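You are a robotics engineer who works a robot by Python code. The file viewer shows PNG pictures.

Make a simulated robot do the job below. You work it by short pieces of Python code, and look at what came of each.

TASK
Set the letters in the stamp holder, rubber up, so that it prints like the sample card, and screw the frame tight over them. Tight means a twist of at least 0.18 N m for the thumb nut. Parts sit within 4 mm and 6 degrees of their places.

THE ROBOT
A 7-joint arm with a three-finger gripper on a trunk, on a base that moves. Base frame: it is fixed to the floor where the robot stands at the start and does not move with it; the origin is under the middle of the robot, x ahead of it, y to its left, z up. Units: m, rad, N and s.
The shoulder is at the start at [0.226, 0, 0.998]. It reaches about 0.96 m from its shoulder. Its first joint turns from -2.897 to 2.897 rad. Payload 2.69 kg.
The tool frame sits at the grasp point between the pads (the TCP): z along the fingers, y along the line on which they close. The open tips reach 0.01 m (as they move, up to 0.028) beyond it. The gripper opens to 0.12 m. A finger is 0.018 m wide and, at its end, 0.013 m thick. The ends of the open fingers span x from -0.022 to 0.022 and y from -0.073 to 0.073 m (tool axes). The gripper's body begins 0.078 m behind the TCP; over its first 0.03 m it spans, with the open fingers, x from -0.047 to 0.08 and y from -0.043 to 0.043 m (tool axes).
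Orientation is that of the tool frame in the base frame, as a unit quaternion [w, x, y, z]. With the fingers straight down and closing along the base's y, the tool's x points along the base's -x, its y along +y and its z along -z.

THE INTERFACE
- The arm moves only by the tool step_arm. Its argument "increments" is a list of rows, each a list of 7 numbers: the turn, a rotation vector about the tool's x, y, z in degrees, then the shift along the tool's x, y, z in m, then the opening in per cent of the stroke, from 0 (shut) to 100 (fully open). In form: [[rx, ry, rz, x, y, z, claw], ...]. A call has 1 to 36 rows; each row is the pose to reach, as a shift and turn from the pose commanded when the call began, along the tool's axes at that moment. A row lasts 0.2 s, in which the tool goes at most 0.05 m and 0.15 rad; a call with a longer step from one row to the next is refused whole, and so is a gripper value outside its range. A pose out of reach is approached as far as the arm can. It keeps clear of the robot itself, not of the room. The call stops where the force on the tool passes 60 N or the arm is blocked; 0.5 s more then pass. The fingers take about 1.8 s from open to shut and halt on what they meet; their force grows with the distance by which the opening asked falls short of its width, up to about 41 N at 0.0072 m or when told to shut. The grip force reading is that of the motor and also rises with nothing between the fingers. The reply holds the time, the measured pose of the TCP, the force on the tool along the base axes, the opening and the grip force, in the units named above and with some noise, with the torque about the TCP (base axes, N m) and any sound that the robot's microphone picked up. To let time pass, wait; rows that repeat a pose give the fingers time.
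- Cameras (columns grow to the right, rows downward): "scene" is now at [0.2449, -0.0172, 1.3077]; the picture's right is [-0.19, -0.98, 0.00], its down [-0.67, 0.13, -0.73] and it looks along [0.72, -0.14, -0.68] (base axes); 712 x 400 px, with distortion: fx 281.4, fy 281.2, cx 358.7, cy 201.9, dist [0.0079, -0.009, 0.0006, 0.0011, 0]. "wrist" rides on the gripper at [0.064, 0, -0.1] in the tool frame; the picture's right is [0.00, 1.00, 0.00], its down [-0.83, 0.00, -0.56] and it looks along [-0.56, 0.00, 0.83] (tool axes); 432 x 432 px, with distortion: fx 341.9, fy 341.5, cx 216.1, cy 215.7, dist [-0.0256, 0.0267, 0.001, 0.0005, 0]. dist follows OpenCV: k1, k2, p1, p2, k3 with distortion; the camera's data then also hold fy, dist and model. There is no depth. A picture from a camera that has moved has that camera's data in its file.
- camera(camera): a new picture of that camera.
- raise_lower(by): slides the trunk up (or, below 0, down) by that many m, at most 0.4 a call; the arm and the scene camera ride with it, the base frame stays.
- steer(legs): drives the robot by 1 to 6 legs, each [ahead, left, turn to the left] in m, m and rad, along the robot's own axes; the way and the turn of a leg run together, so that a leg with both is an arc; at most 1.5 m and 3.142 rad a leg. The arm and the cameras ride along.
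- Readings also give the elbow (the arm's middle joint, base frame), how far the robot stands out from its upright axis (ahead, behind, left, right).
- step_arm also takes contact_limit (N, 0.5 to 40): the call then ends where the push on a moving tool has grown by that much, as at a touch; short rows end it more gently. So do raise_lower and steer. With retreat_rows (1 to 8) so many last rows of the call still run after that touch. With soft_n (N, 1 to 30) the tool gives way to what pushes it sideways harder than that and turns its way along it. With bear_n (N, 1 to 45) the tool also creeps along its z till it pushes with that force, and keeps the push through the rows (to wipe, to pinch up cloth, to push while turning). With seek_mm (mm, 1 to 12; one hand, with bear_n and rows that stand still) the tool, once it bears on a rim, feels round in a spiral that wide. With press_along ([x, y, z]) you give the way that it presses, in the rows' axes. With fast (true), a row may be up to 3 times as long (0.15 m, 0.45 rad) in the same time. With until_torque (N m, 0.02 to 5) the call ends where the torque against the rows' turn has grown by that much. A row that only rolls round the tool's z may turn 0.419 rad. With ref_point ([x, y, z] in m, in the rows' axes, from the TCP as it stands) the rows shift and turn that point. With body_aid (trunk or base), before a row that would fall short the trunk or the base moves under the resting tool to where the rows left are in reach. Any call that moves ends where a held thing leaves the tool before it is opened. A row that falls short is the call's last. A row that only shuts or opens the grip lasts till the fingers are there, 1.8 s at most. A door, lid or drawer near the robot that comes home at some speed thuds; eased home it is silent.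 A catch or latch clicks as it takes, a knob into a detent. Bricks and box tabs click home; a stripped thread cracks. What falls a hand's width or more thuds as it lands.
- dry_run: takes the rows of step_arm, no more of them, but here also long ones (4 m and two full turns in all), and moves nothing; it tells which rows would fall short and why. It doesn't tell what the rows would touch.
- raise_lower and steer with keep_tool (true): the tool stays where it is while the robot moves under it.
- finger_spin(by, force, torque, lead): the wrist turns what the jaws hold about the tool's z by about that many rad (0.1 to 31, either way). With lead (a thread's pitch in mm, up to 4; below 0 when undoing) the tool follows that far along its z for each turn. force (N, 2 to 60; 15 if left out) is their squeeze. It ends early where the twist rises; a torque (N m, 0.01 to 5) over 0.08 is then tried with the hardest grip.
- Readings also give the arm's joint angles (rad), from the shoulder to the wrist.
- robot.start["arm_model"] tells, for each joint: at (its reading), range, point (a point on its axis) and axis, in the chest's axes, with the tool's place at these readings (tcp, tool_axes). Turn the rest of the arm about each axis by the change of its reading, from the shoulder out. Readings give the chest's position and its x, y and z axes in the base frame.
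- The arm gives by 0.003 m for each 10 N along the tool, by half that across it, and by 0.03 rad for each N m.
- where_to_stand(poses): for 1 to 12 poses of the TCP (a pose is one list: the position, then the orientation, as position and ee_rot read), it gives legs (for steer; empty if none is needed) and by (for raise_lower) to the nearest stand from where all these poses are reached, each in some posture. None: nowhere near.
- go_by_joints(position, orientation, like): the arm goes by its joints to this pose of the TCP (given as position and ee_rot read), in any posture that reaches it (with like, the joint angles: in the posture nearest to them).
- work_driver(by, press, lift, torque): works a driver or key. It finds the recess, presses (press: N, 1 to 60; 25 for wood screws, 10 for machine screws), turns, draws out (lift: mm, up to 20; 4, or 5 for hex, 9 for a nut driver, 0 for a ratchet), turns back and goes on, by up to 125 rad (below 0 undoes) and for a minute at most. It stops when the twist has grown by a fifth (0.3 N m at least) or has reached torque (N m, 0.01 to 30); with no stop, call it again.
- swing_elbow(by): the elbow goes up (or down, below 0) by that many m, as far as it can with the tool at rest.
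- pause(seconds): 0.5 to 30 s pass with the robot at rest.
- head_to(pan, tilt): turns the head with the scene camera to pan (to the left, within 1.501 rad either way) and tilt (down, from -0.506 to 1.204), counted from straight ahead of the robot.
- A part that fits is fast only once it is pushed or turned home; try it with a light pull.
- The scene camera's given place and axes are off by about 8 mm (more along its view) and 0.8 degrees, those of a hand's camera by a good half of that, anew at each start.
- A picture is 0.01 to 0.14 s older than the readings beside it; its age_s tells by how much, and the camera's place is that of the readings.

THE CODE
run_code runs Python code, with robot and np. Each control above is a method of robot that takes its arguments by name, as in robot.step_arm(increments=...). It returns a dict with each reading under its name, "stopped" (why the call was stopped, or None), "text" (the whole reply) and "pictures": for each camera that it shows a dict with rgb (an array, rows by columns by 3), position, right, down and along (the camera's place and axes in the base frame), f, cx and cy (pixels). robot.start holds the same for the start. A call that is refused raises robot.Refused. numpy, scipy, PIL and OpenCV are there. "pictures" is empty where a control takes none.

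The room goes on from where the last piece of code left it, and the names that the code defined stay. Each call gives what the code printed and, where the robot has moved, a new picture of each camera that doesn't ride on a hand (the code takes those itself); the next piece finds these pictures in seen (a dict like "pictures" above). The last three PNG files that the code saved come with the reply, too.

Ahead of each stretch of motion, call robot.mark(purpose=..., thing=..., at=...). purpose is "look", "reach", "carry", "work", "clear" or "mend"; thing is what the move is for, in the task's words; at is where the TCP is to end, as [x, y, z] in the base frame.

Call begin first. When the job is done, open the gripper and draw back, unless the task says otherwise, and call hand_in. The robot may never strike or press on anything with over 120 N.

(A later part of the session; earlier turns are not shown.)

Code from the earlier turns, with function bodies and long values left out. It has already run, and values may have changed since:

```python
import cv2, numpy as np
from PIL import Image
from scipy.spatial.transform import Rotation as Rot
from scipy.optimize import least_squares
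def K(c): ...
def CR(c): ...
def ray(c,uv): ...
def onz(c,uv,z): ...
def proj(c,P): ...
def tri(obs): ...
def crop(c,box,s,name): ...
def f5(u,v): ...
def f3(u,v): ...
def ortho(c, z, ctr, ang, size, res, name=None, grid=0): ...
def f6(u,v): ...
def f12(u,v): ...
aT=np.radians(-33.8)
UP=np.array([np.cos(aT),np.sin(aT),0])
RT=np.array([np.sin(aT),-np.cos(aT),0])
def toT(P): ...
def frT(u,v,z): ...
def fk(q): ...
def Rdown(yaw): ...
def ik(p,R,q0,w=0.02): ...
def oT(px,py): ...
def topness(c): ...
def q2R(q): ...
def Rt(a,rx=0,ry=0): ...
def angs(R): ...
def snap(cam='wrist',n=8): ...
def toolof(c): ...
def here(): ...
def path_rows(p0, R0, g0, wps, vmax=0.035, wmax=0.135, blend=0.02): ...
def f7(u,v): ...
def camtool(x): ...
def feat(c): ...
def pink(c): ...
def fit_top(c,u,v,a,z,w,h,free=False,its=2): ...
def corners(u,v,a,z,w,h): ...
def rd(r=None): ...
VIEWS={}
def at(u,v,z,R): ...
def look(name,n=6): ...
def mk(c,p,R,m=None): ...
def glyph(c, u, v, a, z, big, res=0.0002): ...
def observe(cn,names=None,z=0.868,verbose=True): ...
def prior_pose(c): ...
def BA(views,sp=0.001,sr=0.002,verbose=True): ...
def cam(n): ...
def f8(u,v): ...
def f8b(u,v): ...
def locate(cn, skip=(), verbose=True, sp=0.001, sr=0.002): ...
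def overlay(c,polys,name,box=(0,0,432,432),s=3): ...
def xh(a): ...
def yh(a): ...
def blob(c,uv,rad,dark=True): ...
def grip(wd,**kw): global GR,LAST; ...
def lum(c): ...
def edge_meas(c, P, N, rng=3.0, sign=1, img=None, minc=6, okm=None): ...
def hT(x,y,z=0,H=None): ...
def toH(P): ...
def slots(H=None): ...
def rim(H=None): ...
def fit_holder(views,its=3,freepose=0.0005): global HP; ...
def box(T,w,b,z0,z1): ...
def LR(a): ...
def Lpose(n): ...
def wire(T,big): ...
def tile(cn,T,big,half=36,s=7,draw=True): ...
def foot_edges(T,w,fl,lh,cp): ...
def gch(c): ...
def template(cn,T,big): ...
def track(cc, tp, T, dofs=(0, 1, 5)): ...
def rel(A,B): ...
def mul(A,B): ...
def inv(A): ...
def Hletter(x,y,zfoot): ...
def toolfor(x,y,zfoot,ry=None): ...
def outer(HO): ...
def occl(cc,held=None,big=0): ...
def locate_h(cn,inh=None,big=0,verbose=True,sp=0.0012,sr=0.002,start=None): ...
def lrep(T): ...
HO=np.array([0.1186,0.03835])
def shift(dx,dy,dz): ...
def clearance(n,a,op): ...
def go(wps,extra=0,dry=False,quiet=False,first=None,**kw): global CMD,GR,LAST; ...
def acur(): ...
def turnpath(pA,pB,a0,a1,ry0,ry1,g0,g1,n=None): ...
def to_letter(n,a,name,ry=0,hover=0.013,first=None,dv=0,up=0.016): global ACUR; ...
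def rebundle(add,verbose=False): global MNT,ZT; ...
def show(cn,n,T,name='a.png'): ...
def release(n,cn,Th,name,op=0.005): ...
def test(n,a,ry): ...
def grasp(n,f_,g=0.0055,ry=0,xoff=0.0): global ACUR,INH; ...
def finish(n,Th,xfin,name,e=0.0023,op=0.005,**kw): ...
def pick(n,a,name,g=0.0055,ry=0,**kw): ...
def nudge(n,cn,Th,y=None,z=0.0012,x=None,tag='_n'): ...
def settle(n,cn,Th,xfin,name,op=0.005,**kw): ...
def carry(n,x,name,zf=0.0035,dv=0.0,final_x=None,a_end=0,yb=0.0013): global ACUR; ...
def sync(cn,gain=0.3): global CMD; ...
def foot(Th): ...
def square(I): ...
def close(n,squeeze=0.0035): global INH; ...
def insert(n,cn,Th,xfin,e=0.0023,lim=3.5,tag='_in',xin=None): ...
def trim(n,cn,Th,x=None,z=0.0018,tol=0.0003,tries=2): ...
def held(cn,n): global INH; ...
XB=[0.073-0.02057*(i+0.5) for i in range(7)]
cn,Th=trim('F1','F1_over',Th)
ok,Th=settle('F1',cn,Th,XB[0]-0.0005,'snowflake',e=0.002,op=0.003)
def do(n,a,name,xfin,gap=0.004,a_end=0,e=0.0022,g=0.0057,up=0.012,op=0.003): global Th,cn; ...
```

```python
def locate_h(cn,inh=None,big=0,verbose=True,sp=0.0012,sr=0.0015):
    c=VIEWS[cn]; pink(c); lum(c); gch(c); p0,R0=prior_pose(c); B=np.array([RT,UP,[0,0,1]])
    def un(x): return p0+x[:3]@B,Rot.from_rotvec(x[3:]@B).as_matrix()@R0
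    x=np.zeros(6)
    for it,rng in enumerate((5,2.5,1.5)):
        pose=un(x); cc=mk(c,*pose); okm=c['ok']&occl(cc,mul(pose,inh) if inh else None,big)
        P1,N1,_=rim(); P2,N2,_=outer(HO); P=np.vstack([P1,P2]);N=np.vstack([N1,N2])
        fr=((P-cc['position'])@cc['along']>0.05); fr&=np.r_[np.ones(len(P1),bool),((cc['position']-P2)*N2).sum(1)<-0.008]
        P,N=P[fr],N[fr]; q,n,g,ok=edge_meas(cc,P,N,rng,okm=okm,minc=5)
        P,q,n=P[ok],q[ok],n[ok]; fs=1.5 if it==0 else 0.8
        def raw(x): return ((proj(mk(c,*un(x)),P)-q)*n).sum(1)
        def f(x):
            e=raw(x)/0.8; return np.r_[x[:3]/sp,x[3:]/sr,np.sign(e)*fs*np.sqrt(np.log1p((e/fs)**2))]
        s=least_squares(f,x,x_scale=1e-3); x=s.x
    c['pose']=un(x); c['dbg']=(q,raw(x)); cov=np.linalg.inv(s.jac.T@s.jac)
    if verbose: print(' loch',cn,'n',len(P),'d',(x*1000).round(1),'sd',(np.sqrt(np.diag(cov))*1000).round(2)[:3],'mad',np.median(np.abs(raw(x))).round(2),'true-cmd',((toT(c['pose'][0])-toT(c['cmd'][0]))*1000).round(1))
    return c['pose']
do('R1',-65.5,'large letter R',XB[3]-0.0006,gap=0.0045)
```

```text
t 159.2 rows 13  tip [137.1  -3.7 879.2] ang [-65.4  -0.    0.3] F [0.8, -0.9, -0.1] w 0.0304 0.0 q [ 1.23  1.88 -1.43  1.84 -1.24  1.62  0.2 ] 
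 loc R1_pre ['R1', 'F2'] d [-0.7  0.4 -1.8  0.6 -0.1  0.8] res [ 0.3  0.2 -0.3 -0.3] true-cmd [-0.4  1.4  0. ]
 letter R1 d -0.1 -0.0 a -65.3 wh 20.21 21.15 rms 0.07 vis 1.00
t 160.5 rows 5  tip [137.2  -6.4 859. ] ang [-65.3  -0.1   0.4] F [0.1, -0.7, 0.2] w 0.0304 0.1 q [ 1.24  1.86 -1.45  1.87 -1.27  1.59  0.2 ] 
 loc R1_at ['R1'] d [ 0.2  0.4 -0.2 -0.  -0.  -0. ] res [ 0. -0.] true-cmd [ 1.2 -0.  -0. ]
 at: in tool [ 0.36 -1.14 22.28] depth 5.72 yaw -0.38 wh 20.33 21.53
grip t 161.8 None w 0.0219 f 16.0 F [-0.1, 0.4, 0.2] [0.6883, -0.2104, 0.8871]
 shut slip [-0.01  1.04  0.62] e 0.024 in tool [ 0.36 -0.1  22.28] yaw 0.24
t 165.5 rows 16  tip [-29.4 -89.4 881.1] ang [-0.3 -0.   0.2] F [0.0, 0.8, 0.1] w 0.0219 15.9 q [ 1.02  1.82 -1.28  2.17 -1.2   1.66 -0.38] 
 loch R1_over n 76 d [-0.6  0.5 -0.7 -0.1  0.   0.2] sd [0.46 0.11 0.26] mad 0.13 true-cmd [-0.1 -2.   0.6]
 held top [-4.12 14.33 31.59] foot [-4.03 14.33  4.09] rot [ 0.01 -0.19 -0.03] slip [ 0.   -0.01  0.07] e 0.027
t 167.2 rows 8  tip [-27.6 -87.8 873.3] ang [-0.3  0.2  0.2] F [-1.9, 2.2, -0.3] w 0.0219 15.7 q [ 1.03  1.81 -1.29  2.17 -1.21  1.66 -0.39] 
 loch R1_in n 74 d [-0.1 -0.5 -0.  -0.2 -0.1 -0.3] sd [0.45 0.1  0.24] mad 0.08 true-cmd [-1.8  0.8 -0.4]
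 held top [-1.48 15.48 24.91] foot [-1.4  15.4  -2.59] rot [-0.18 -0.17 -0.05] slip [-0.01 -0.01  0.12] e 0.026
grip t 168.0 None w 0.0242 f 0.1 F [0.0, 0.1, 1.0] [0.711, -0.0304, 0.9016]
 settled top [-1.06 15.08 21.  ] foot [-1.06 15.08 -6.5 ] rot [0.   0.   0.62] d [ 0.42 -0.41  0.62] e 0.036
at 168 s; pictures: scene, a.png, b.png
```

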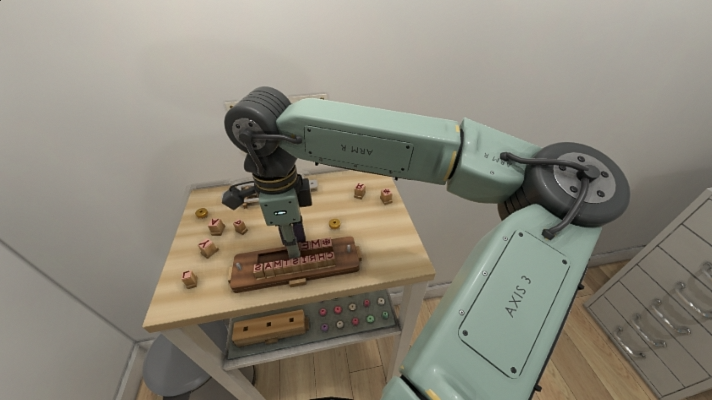

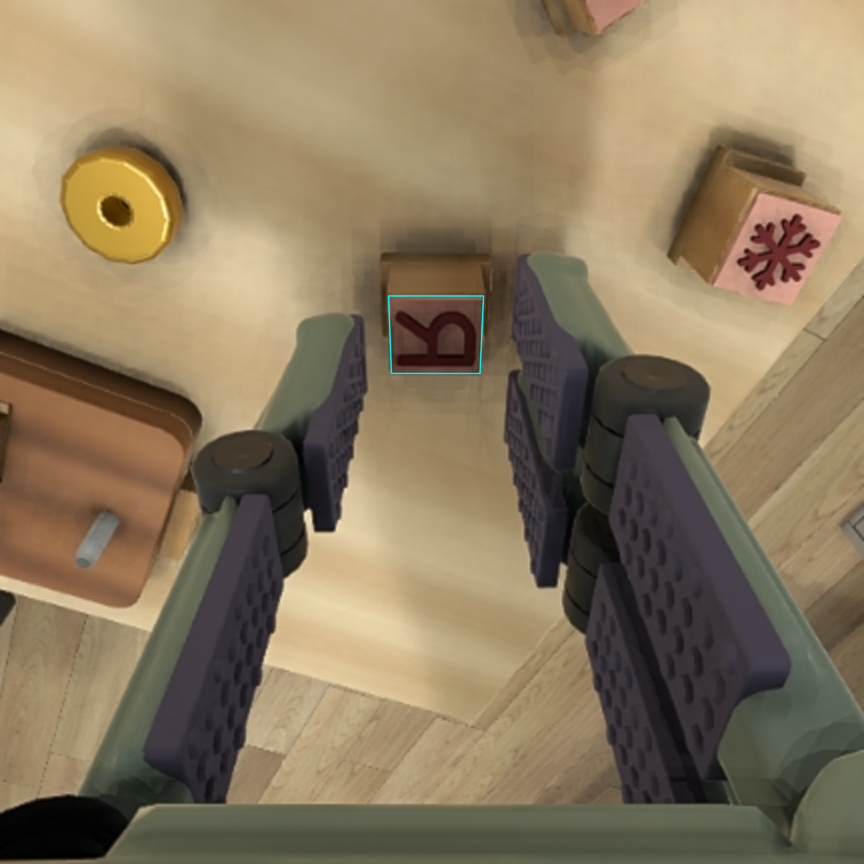

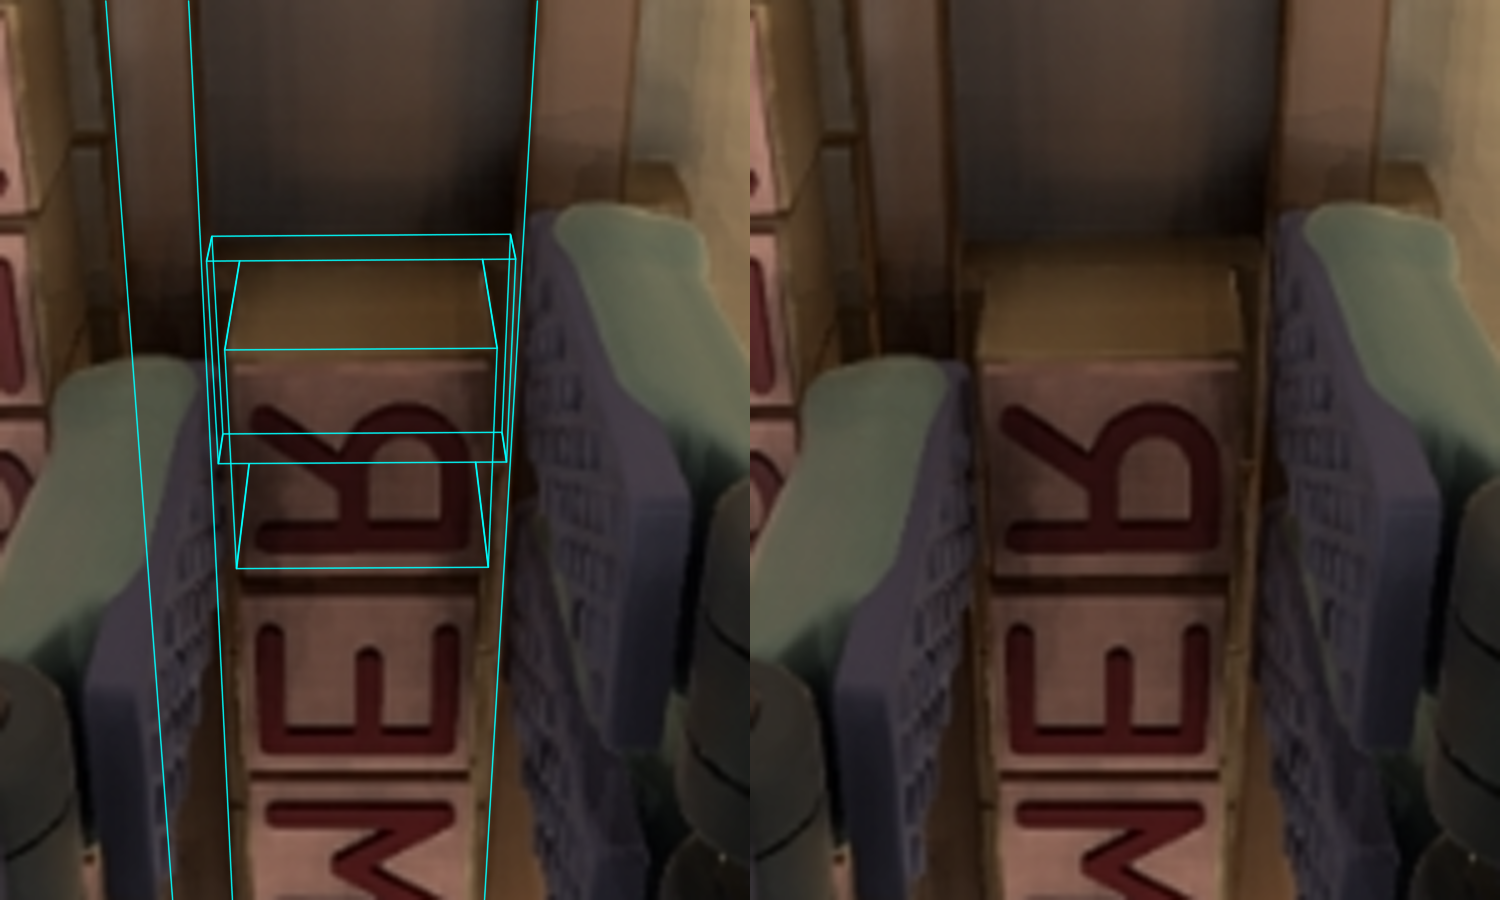

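```python
YA=0.0
if pick('R2',-33.8,'large letter R',up=0.012,g=0.0057):
    Th=carry('R2',XB[4]-0.005,'large letter R',final_x=XB[4],a_end=-180,yb=0.001)
    cn,Th=trim('R2','R2_over',Th); show(cn,'R2',Th,'b.png')
```

```text
t 170.7 rows 11  tip [136.6  75.5 878.1] ang [-33.9  -0.1   0.2] F [-0.2, 0.1, 0.4] w 0.0309 0.1 q [ 1.01  1.81 -1.45  1.54 -1.34  1.7  -0.44] 
 loc R2_pre ['R2', 'F2'] d [-0.6  0.6 -0.1 -0.  -0.   0.2] res [-0.1 -0.1  0.1  0.1] true-cmd [1.4 0.2 0.4]
 letter R2 d 0.1 -0.0 a 146.3 wh 20.05 21.40 rms 0.07 vis 0.99
t 172.0 rows 5  tip [135.9  73.3 857.6] ang [-33.9  -0.1   0.1] F [0.3, -0.2, 0.0] w 0.0309 0.0 q [ 1.02  1.78 -1.47  1.56 -1.36  1.67 -0.43] 
 loc R2_at ['R2', 'F2'] d [-1.2  1.  -0.4 -0.1  0.1  0.2] res [-0.1 -0.2  0.1  0.1] true-cmd [-0.7 -0.9 -1.1]
 at: in tool [-0.23  1.1  21.15] depth 6.85 yaw 0.05 wh 20.23 21.45
grip t 173.1 None w 0.0221 f 15.6 F [-0.3, -0.2, -0.7] [0.7553, -0.2537, 0.8855]
 shut slip [-0.13  1.24 -0.12] e 0.025 in tool [-0.36 -0.14 21.15] yaw 0.07
t 178.4 rows 26  tip [-50.3 -86.8 879.9] ang [179.7   0.1   0.3] F [-0.4, -0.3, 0.1] w 0.0221 15.6 q [ 0.99  1.94 -1.34  2.16 -1.14  1.55  2.77] 
 loch R2_over n 51 d [ 0.9  0.  -0.   0.1  0.4 -0.3] sd [0.32 0.12 0.27] mad 0.17 true-cmd [ 0.9 -0.8  0.9]
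 held top [-23.51  15.26  31.92] foot [-23.41  15.33   4.42] rot [ 0.15 -0.21  0.01] slip [ 0.04 -0.05 -0.07] e 0.025
at 178 s; pictures: scene, a.png, b.png
```

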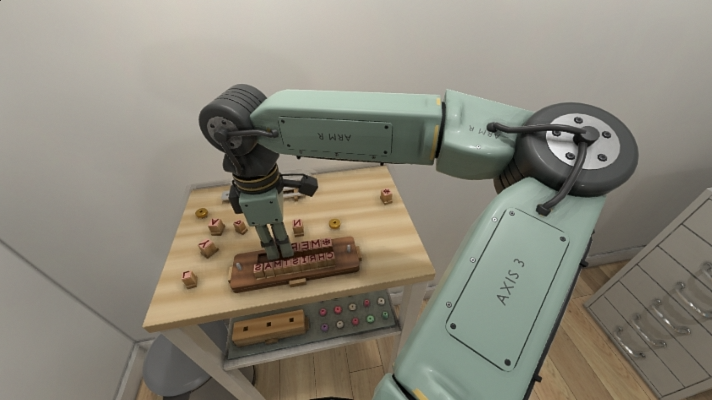

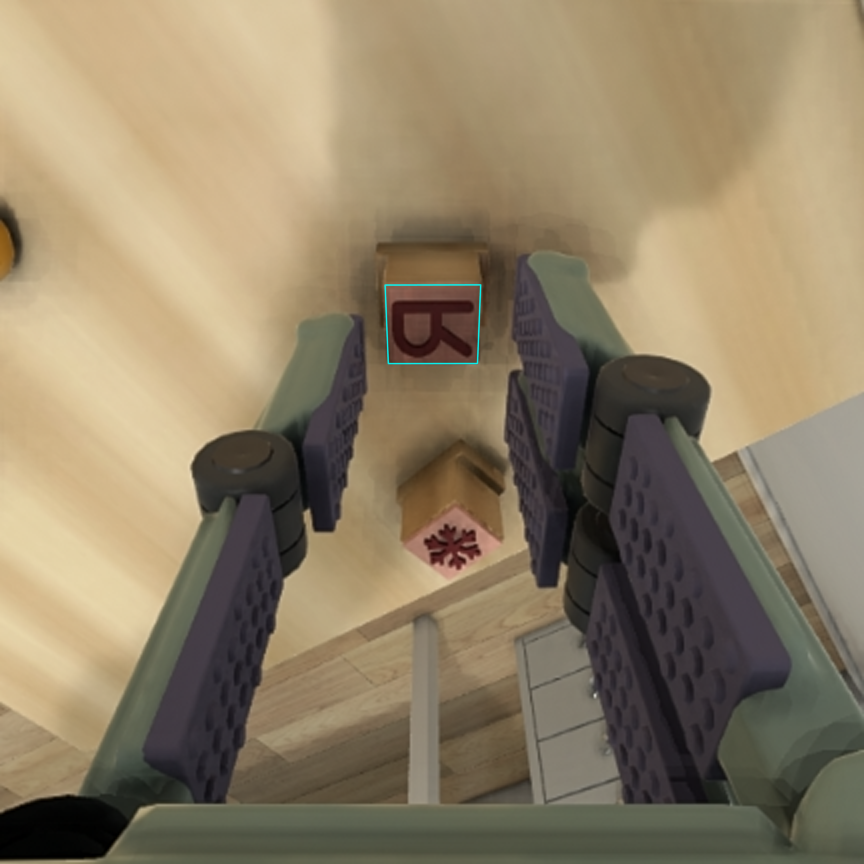

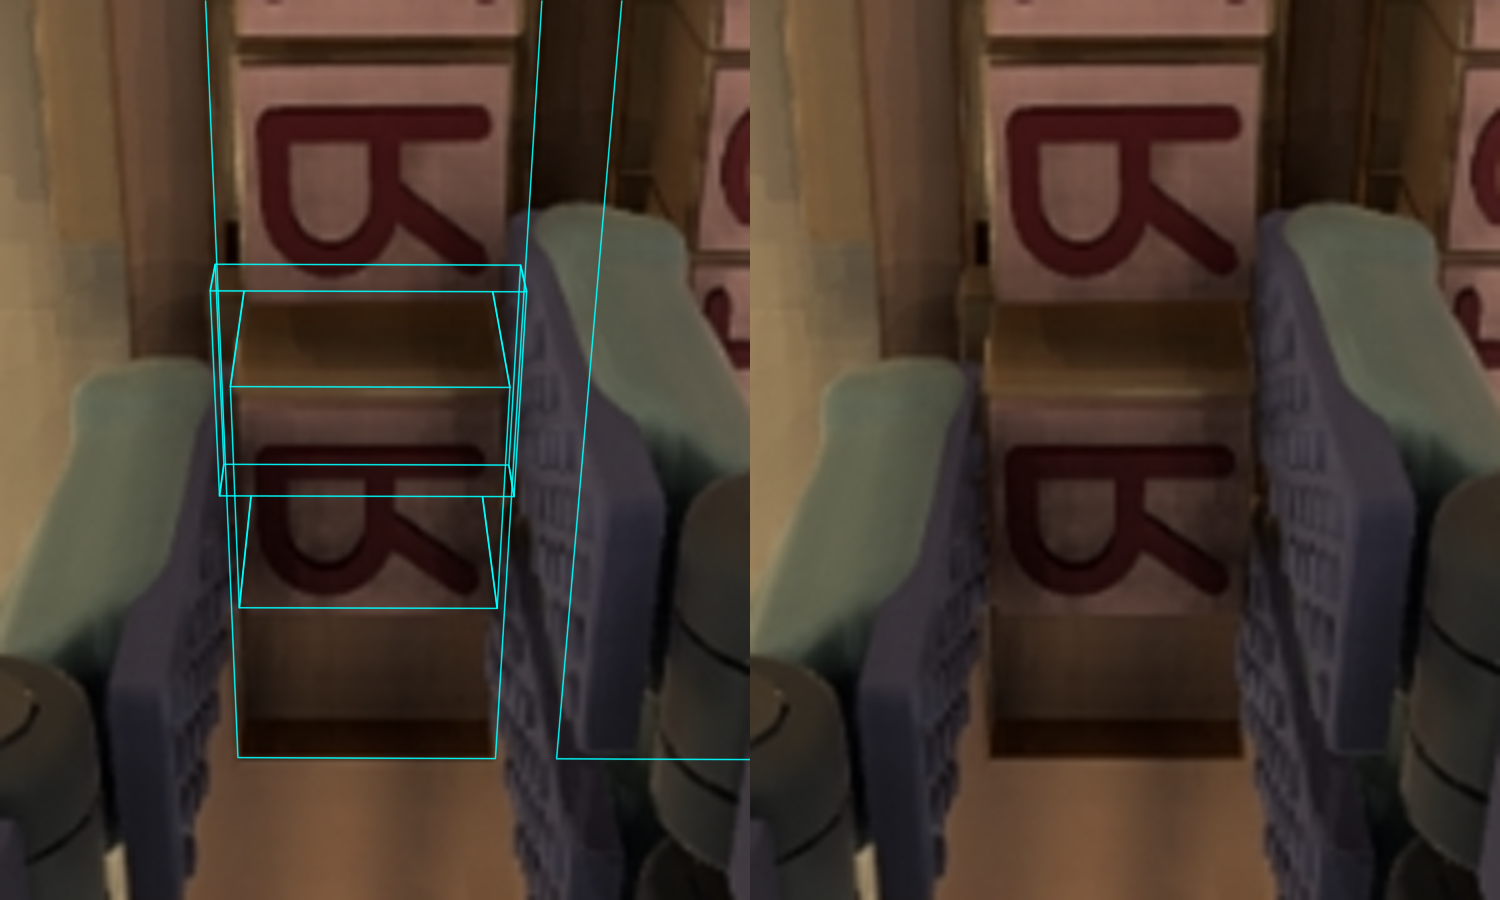

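```python
YA=-0.0002
ok,Th=settle('R2',cn,Th,XB[4]-0.0007,'large letter R',e=0.002,op=0.003)
```

```text
t 180.0 rows 7  tip [-47.7 -87.2 872.7] ang [179.7   0.2   0.3] F [-0.2, -0.2, -0.5] w 0.0221 15.6 q [ 1.    1.94 -1.35  2.17 -1.15  1.54  2.76] 
 loch R2_in n 57 d [0.7 0.2 0.5 0.1 0.6 0.1] sd [0.33 0.11 0.25] mad 0.22 true-cmd [-0.6  0.5  0.4]
 held top [-20.94  15.27  25.95] foot [-20.84  15.37  -1.55] rot [ 0.21 -0.21 -0.05] slip [ 0.02 -0.02 -0.01] e 0.026
grip t 180.8 None w 0.0245 f 0.1 F [-0.7, -0.4, 0.3] [0.7238, -0.012, 0.9007]
 settled top [-20.46  15.05  21.  ] foot [-20.46  15.05  -6.5 ] rot [ 0.    0.   -0.14] d [ 0.48 -0.22 -0.14] e 0.029
at 181 s; pictures: scene, b.png
```

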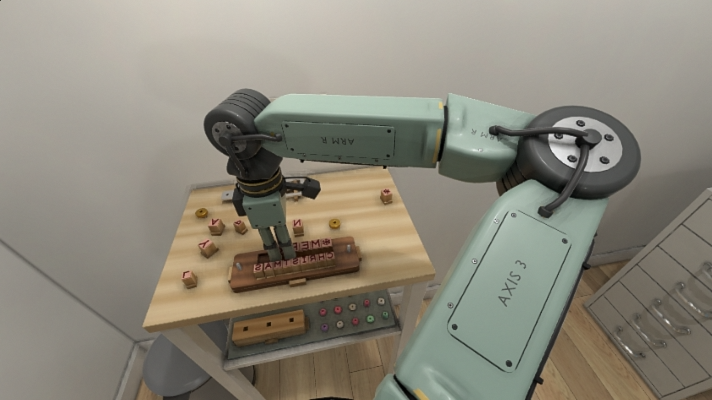

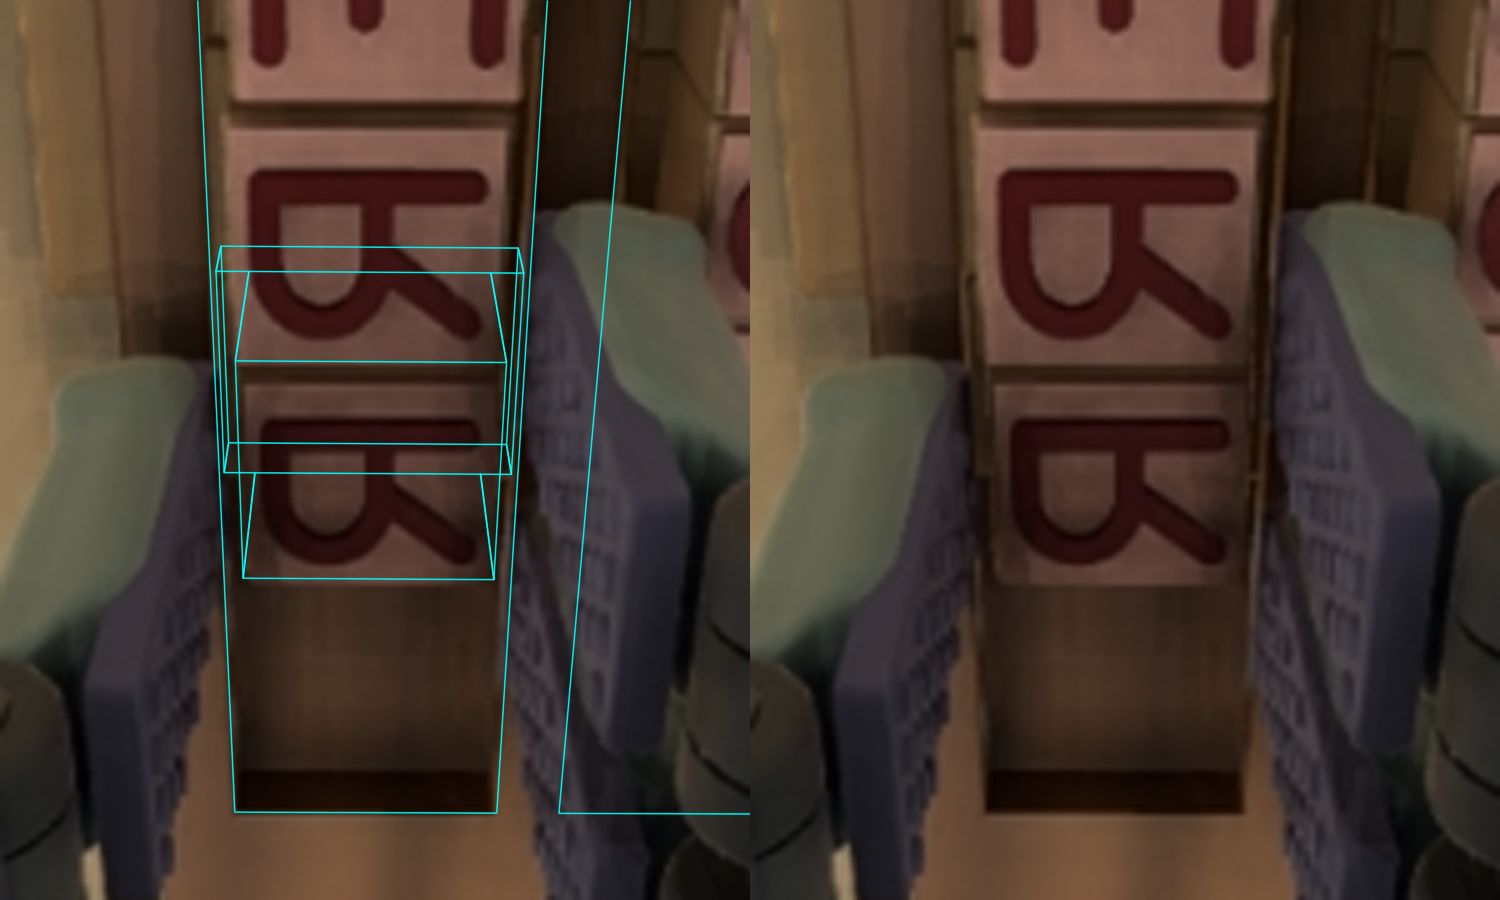

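```python
do('Y',-46.2,'large letter Y',XB[5]+0.0001,gap=0.006,a_end=-180,e=0.0021,g=0.0055,up=0.014)
```

```text
t 185.5 rows 22  tip [-200.7  -33.7  876.9] ang [-45.9  -0.2   0.1] F [0.4, -0.4, 0.0] w 0.0303 0.0 q [ 0.47  1.76 -1.36  1.83 -1.33  1.73  0.62] 
 loc Y_pre ['Y', 'xP', 'xA'] d [-1.2 -0.6 -0.3  0.3 -0.1 -0.5] res [-0.1 -0.  -0.3  0.1  0.2 -0.1] true-cmd [-0.5  0.4 -0.9]
 letter Y d 0.1 0.0 a 135.6 wh 19.89 21.21 rms 0.05 vis 1.00
t 186.7 rows 5  tip [-200.4  -33.7  858.5] ang [-44.7   0.   -0.2] F [0.1, -0.5, 0.2] w 0.0303 0.0 q [ 0.47  1.74 -1.38  1.85 -1.35  1.71  0.6 ] 
 loc Y_at ['Y', 'xP', 'xA', 'xL'] d [-0.6  0.  -0.5  0.2 -0.1 -0.4] res [ 0.1  0.2 -0.3  0.1  0.1 -0.2  0.  -0.1] true-cmd [-0.4  0.4 -0.5]
 at: in tool [-0.42 -0.04 21.98] depth 6.02 yaw 0.6 wh 20.12 21.14
grip t 187.3 None w 0.0222 f 13.0 F [-0.7, -0.4, -0.2] [0.854, 0.0856, 0.8866]
 shut slip [-0.91  0.08  0.29] e 0.023 in tool [-1.33 -0.11 21.99] yaw -0.89
t 192.5 rows 25  tip [-71.2 -89.4 880.5] ang [179.9   0.1  -0.2] F [0.5, 0.4, 1.0] w 0.0222 15.9 q [ 0.93  1.93 -1.34  2.14 -1.14  1.55  2.81] 
 loch Y_over n 37 d [ 0.9  1.   0.6  0.  -0.2  0.3] sd [0.38 0.13 0.28] mad 0.08 true-cmd [ 0.6 -1.1  1. ]
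 held top [-45.58  15.3   32.03] foot [-45.58  15.35   4.53] rot [0.12 0.01 0.2 ] slip [-0.13  0.   -0.22] e 0.035
t 194.5 rows 9  tip [-65.3 -87.5 874.1] ang [180.   -0.1  -0.3] F [-2.1, 2.7, 0.4] w 0.0222 15.8 q [ 0.95  1.92 -1.35  2.15 -1.16  1.55  2.8 ] 
 loch Y_in n 45 d [ 0.6  0.3 -0.2  0.1  0.2 -0.2] sd [0.28 0.12 0.25] mad 0.11 true-cmd [0.2 0.7 0.3]
 held top [-39.86  15.33  25.72] foot [-39.93  15.3   -1.78] rot [-0.06  0.15  0.25] slip [-0.01 -0.   -0.22] e 0.035
grip t 195.3 None w 0.0246 f 0.1 F [0.2, 0.0, 0.7] [0.7338, 0.0024, 0.9018]
 settled top [-40.25  14.78  21.  ] foot [-40.25  14.78  -6.5 ] rot [ 0.    0.   -0.59] d [-0.39 -0.55 -0.59] e 0.036
at 195 s; pictures: scene, a.png, b.png
```

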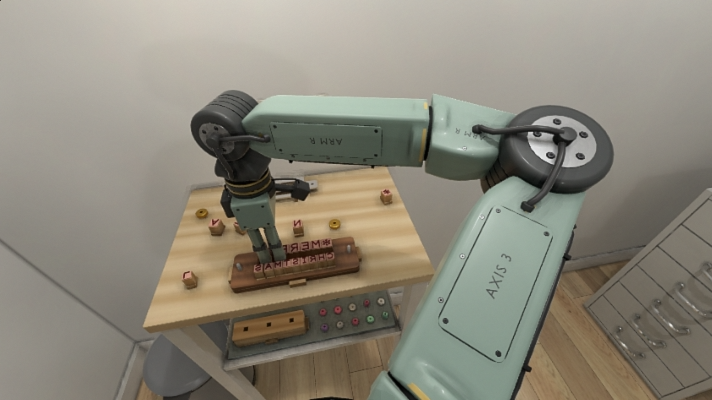

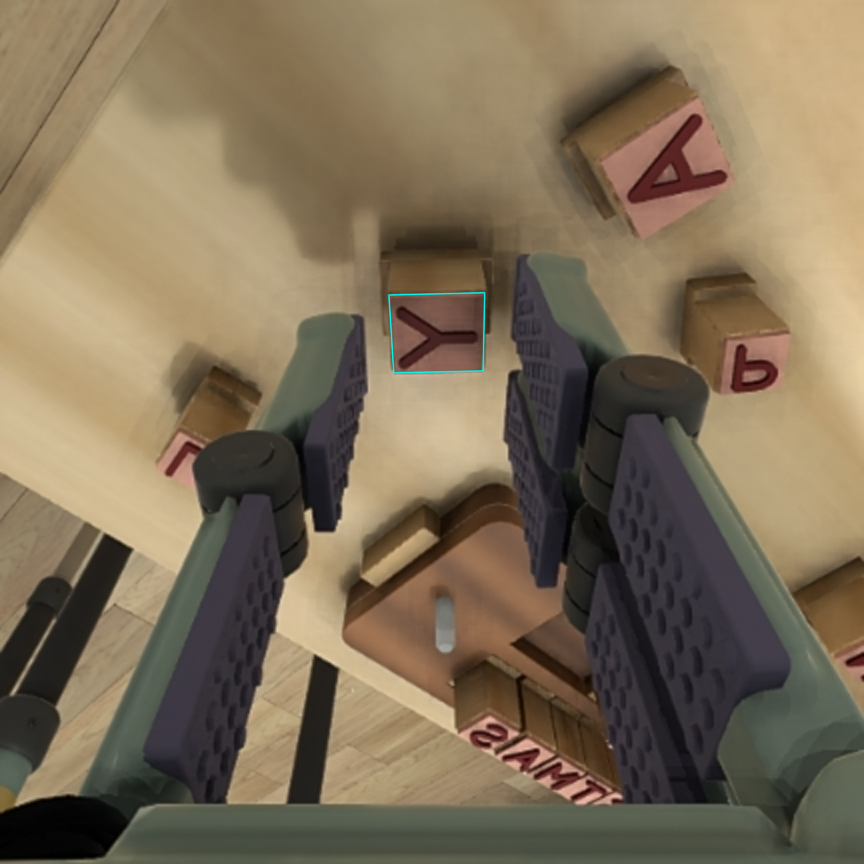

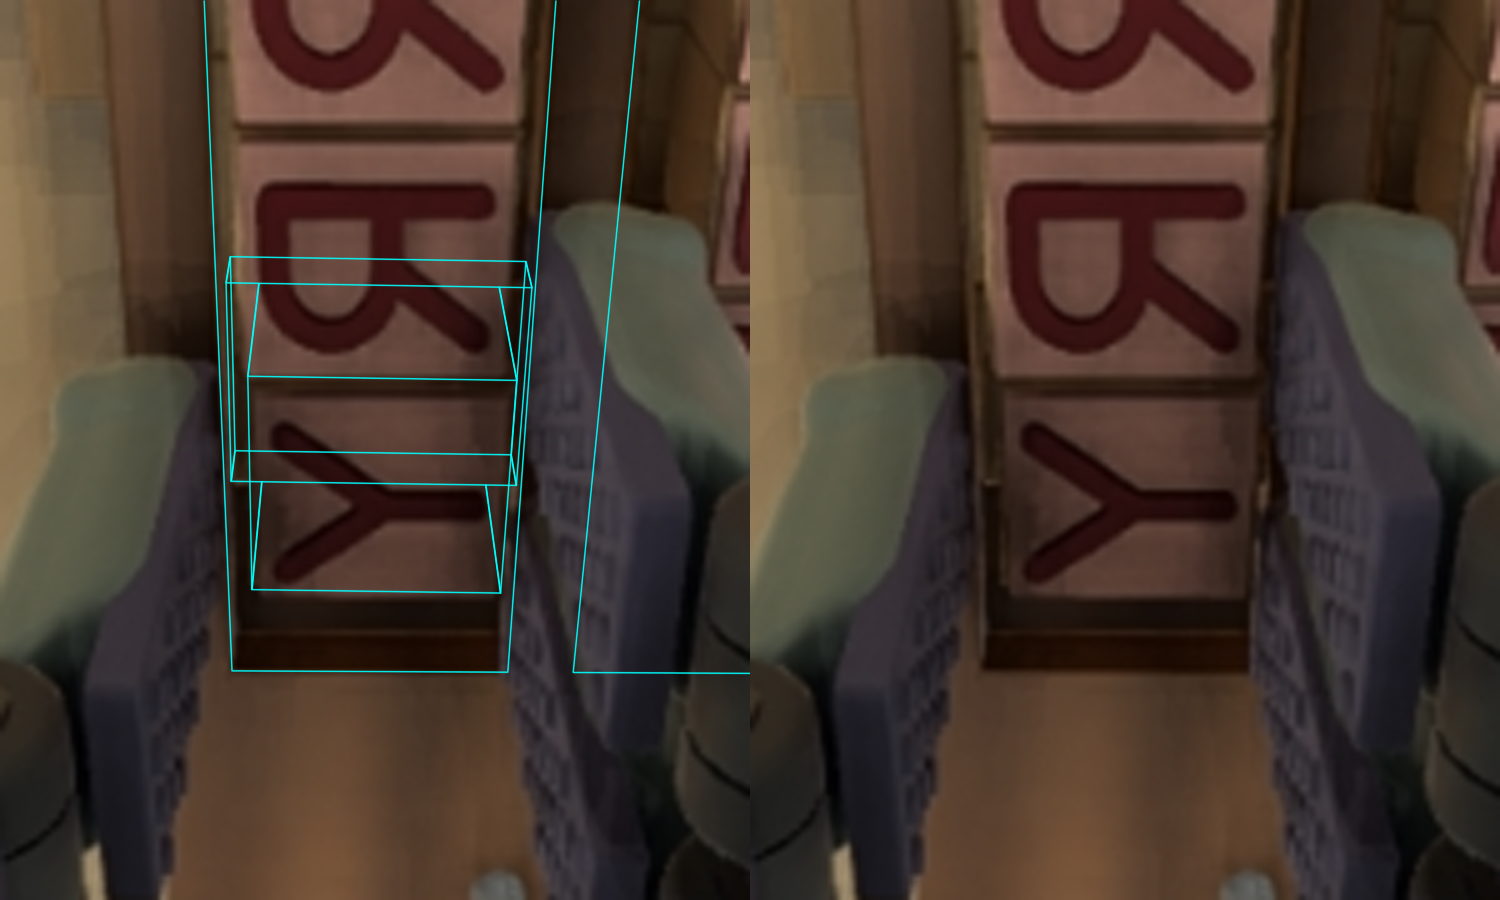

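```python
X,e=tri([(cam('W1'),f3(472,1003)),(cam('c_pre'),f3(1043,72)),(cam('c_2'),f3(1115,612))]);print('card corner',toT(X),e)
def f2x(u,v): return ((u+.5)/2-.5,(v+.5)/2-.5)
print('table edge',toT(onz(cam('F1_w'),[f2x(548,5),f2x(582,250)],0.8373)),toT(onz(cam('r_pre'),[f2x(498,47),f2x(860,655)],0.8373)))
FZ=0.8527
o=[ortho(cam(k),FZ,frT(-0.08,0.128,0),aT,(0.25,0.11),0.00016,None,0.01) for k in ('W1','t_pre')]
Image.fromarray(np.vstack(o)).save('a.png')
o=[ortho(cam(k),FZ,frT(-0.0,0.128,0),aT,(0.1,0.1),0.000125,None,0.01) for k in ('c_2','c_3')]
Image.fromarray(np.hstack(o)).save('b.png')
def cr(k,box,s): return overlay(cam(k),[],None,box,s)
Image.fromarray(np.vstack([np.hstack([cr('R1_pre',(15,55,105,145),6),cr('t_pre',(325,110,415,200),6),cr('i_pre',(0,190,90,280),6)]),np.hstack([cr('R1_pre',(10,225,100,315),6),cr('m_pre',(195,215,285,305),6),cr('E_pre',(30,185,120,275),6)])])).save('c.png')
```

```text
card corner [0.0853 0.1907 0.9207] [array([-0. ,  0.3]), array([-0.3,  1.5]), array([-0.7, -1.1])]
table edge [[0.1218 0.1857 0.8373]
 [0.1785 0.1848 0.8373]] [[-0.2835  0.1873  0.8373]
 [-0.0667  0.1868  0.8373]]
at 195 s; pictures: a.png, b.png, c.png
```

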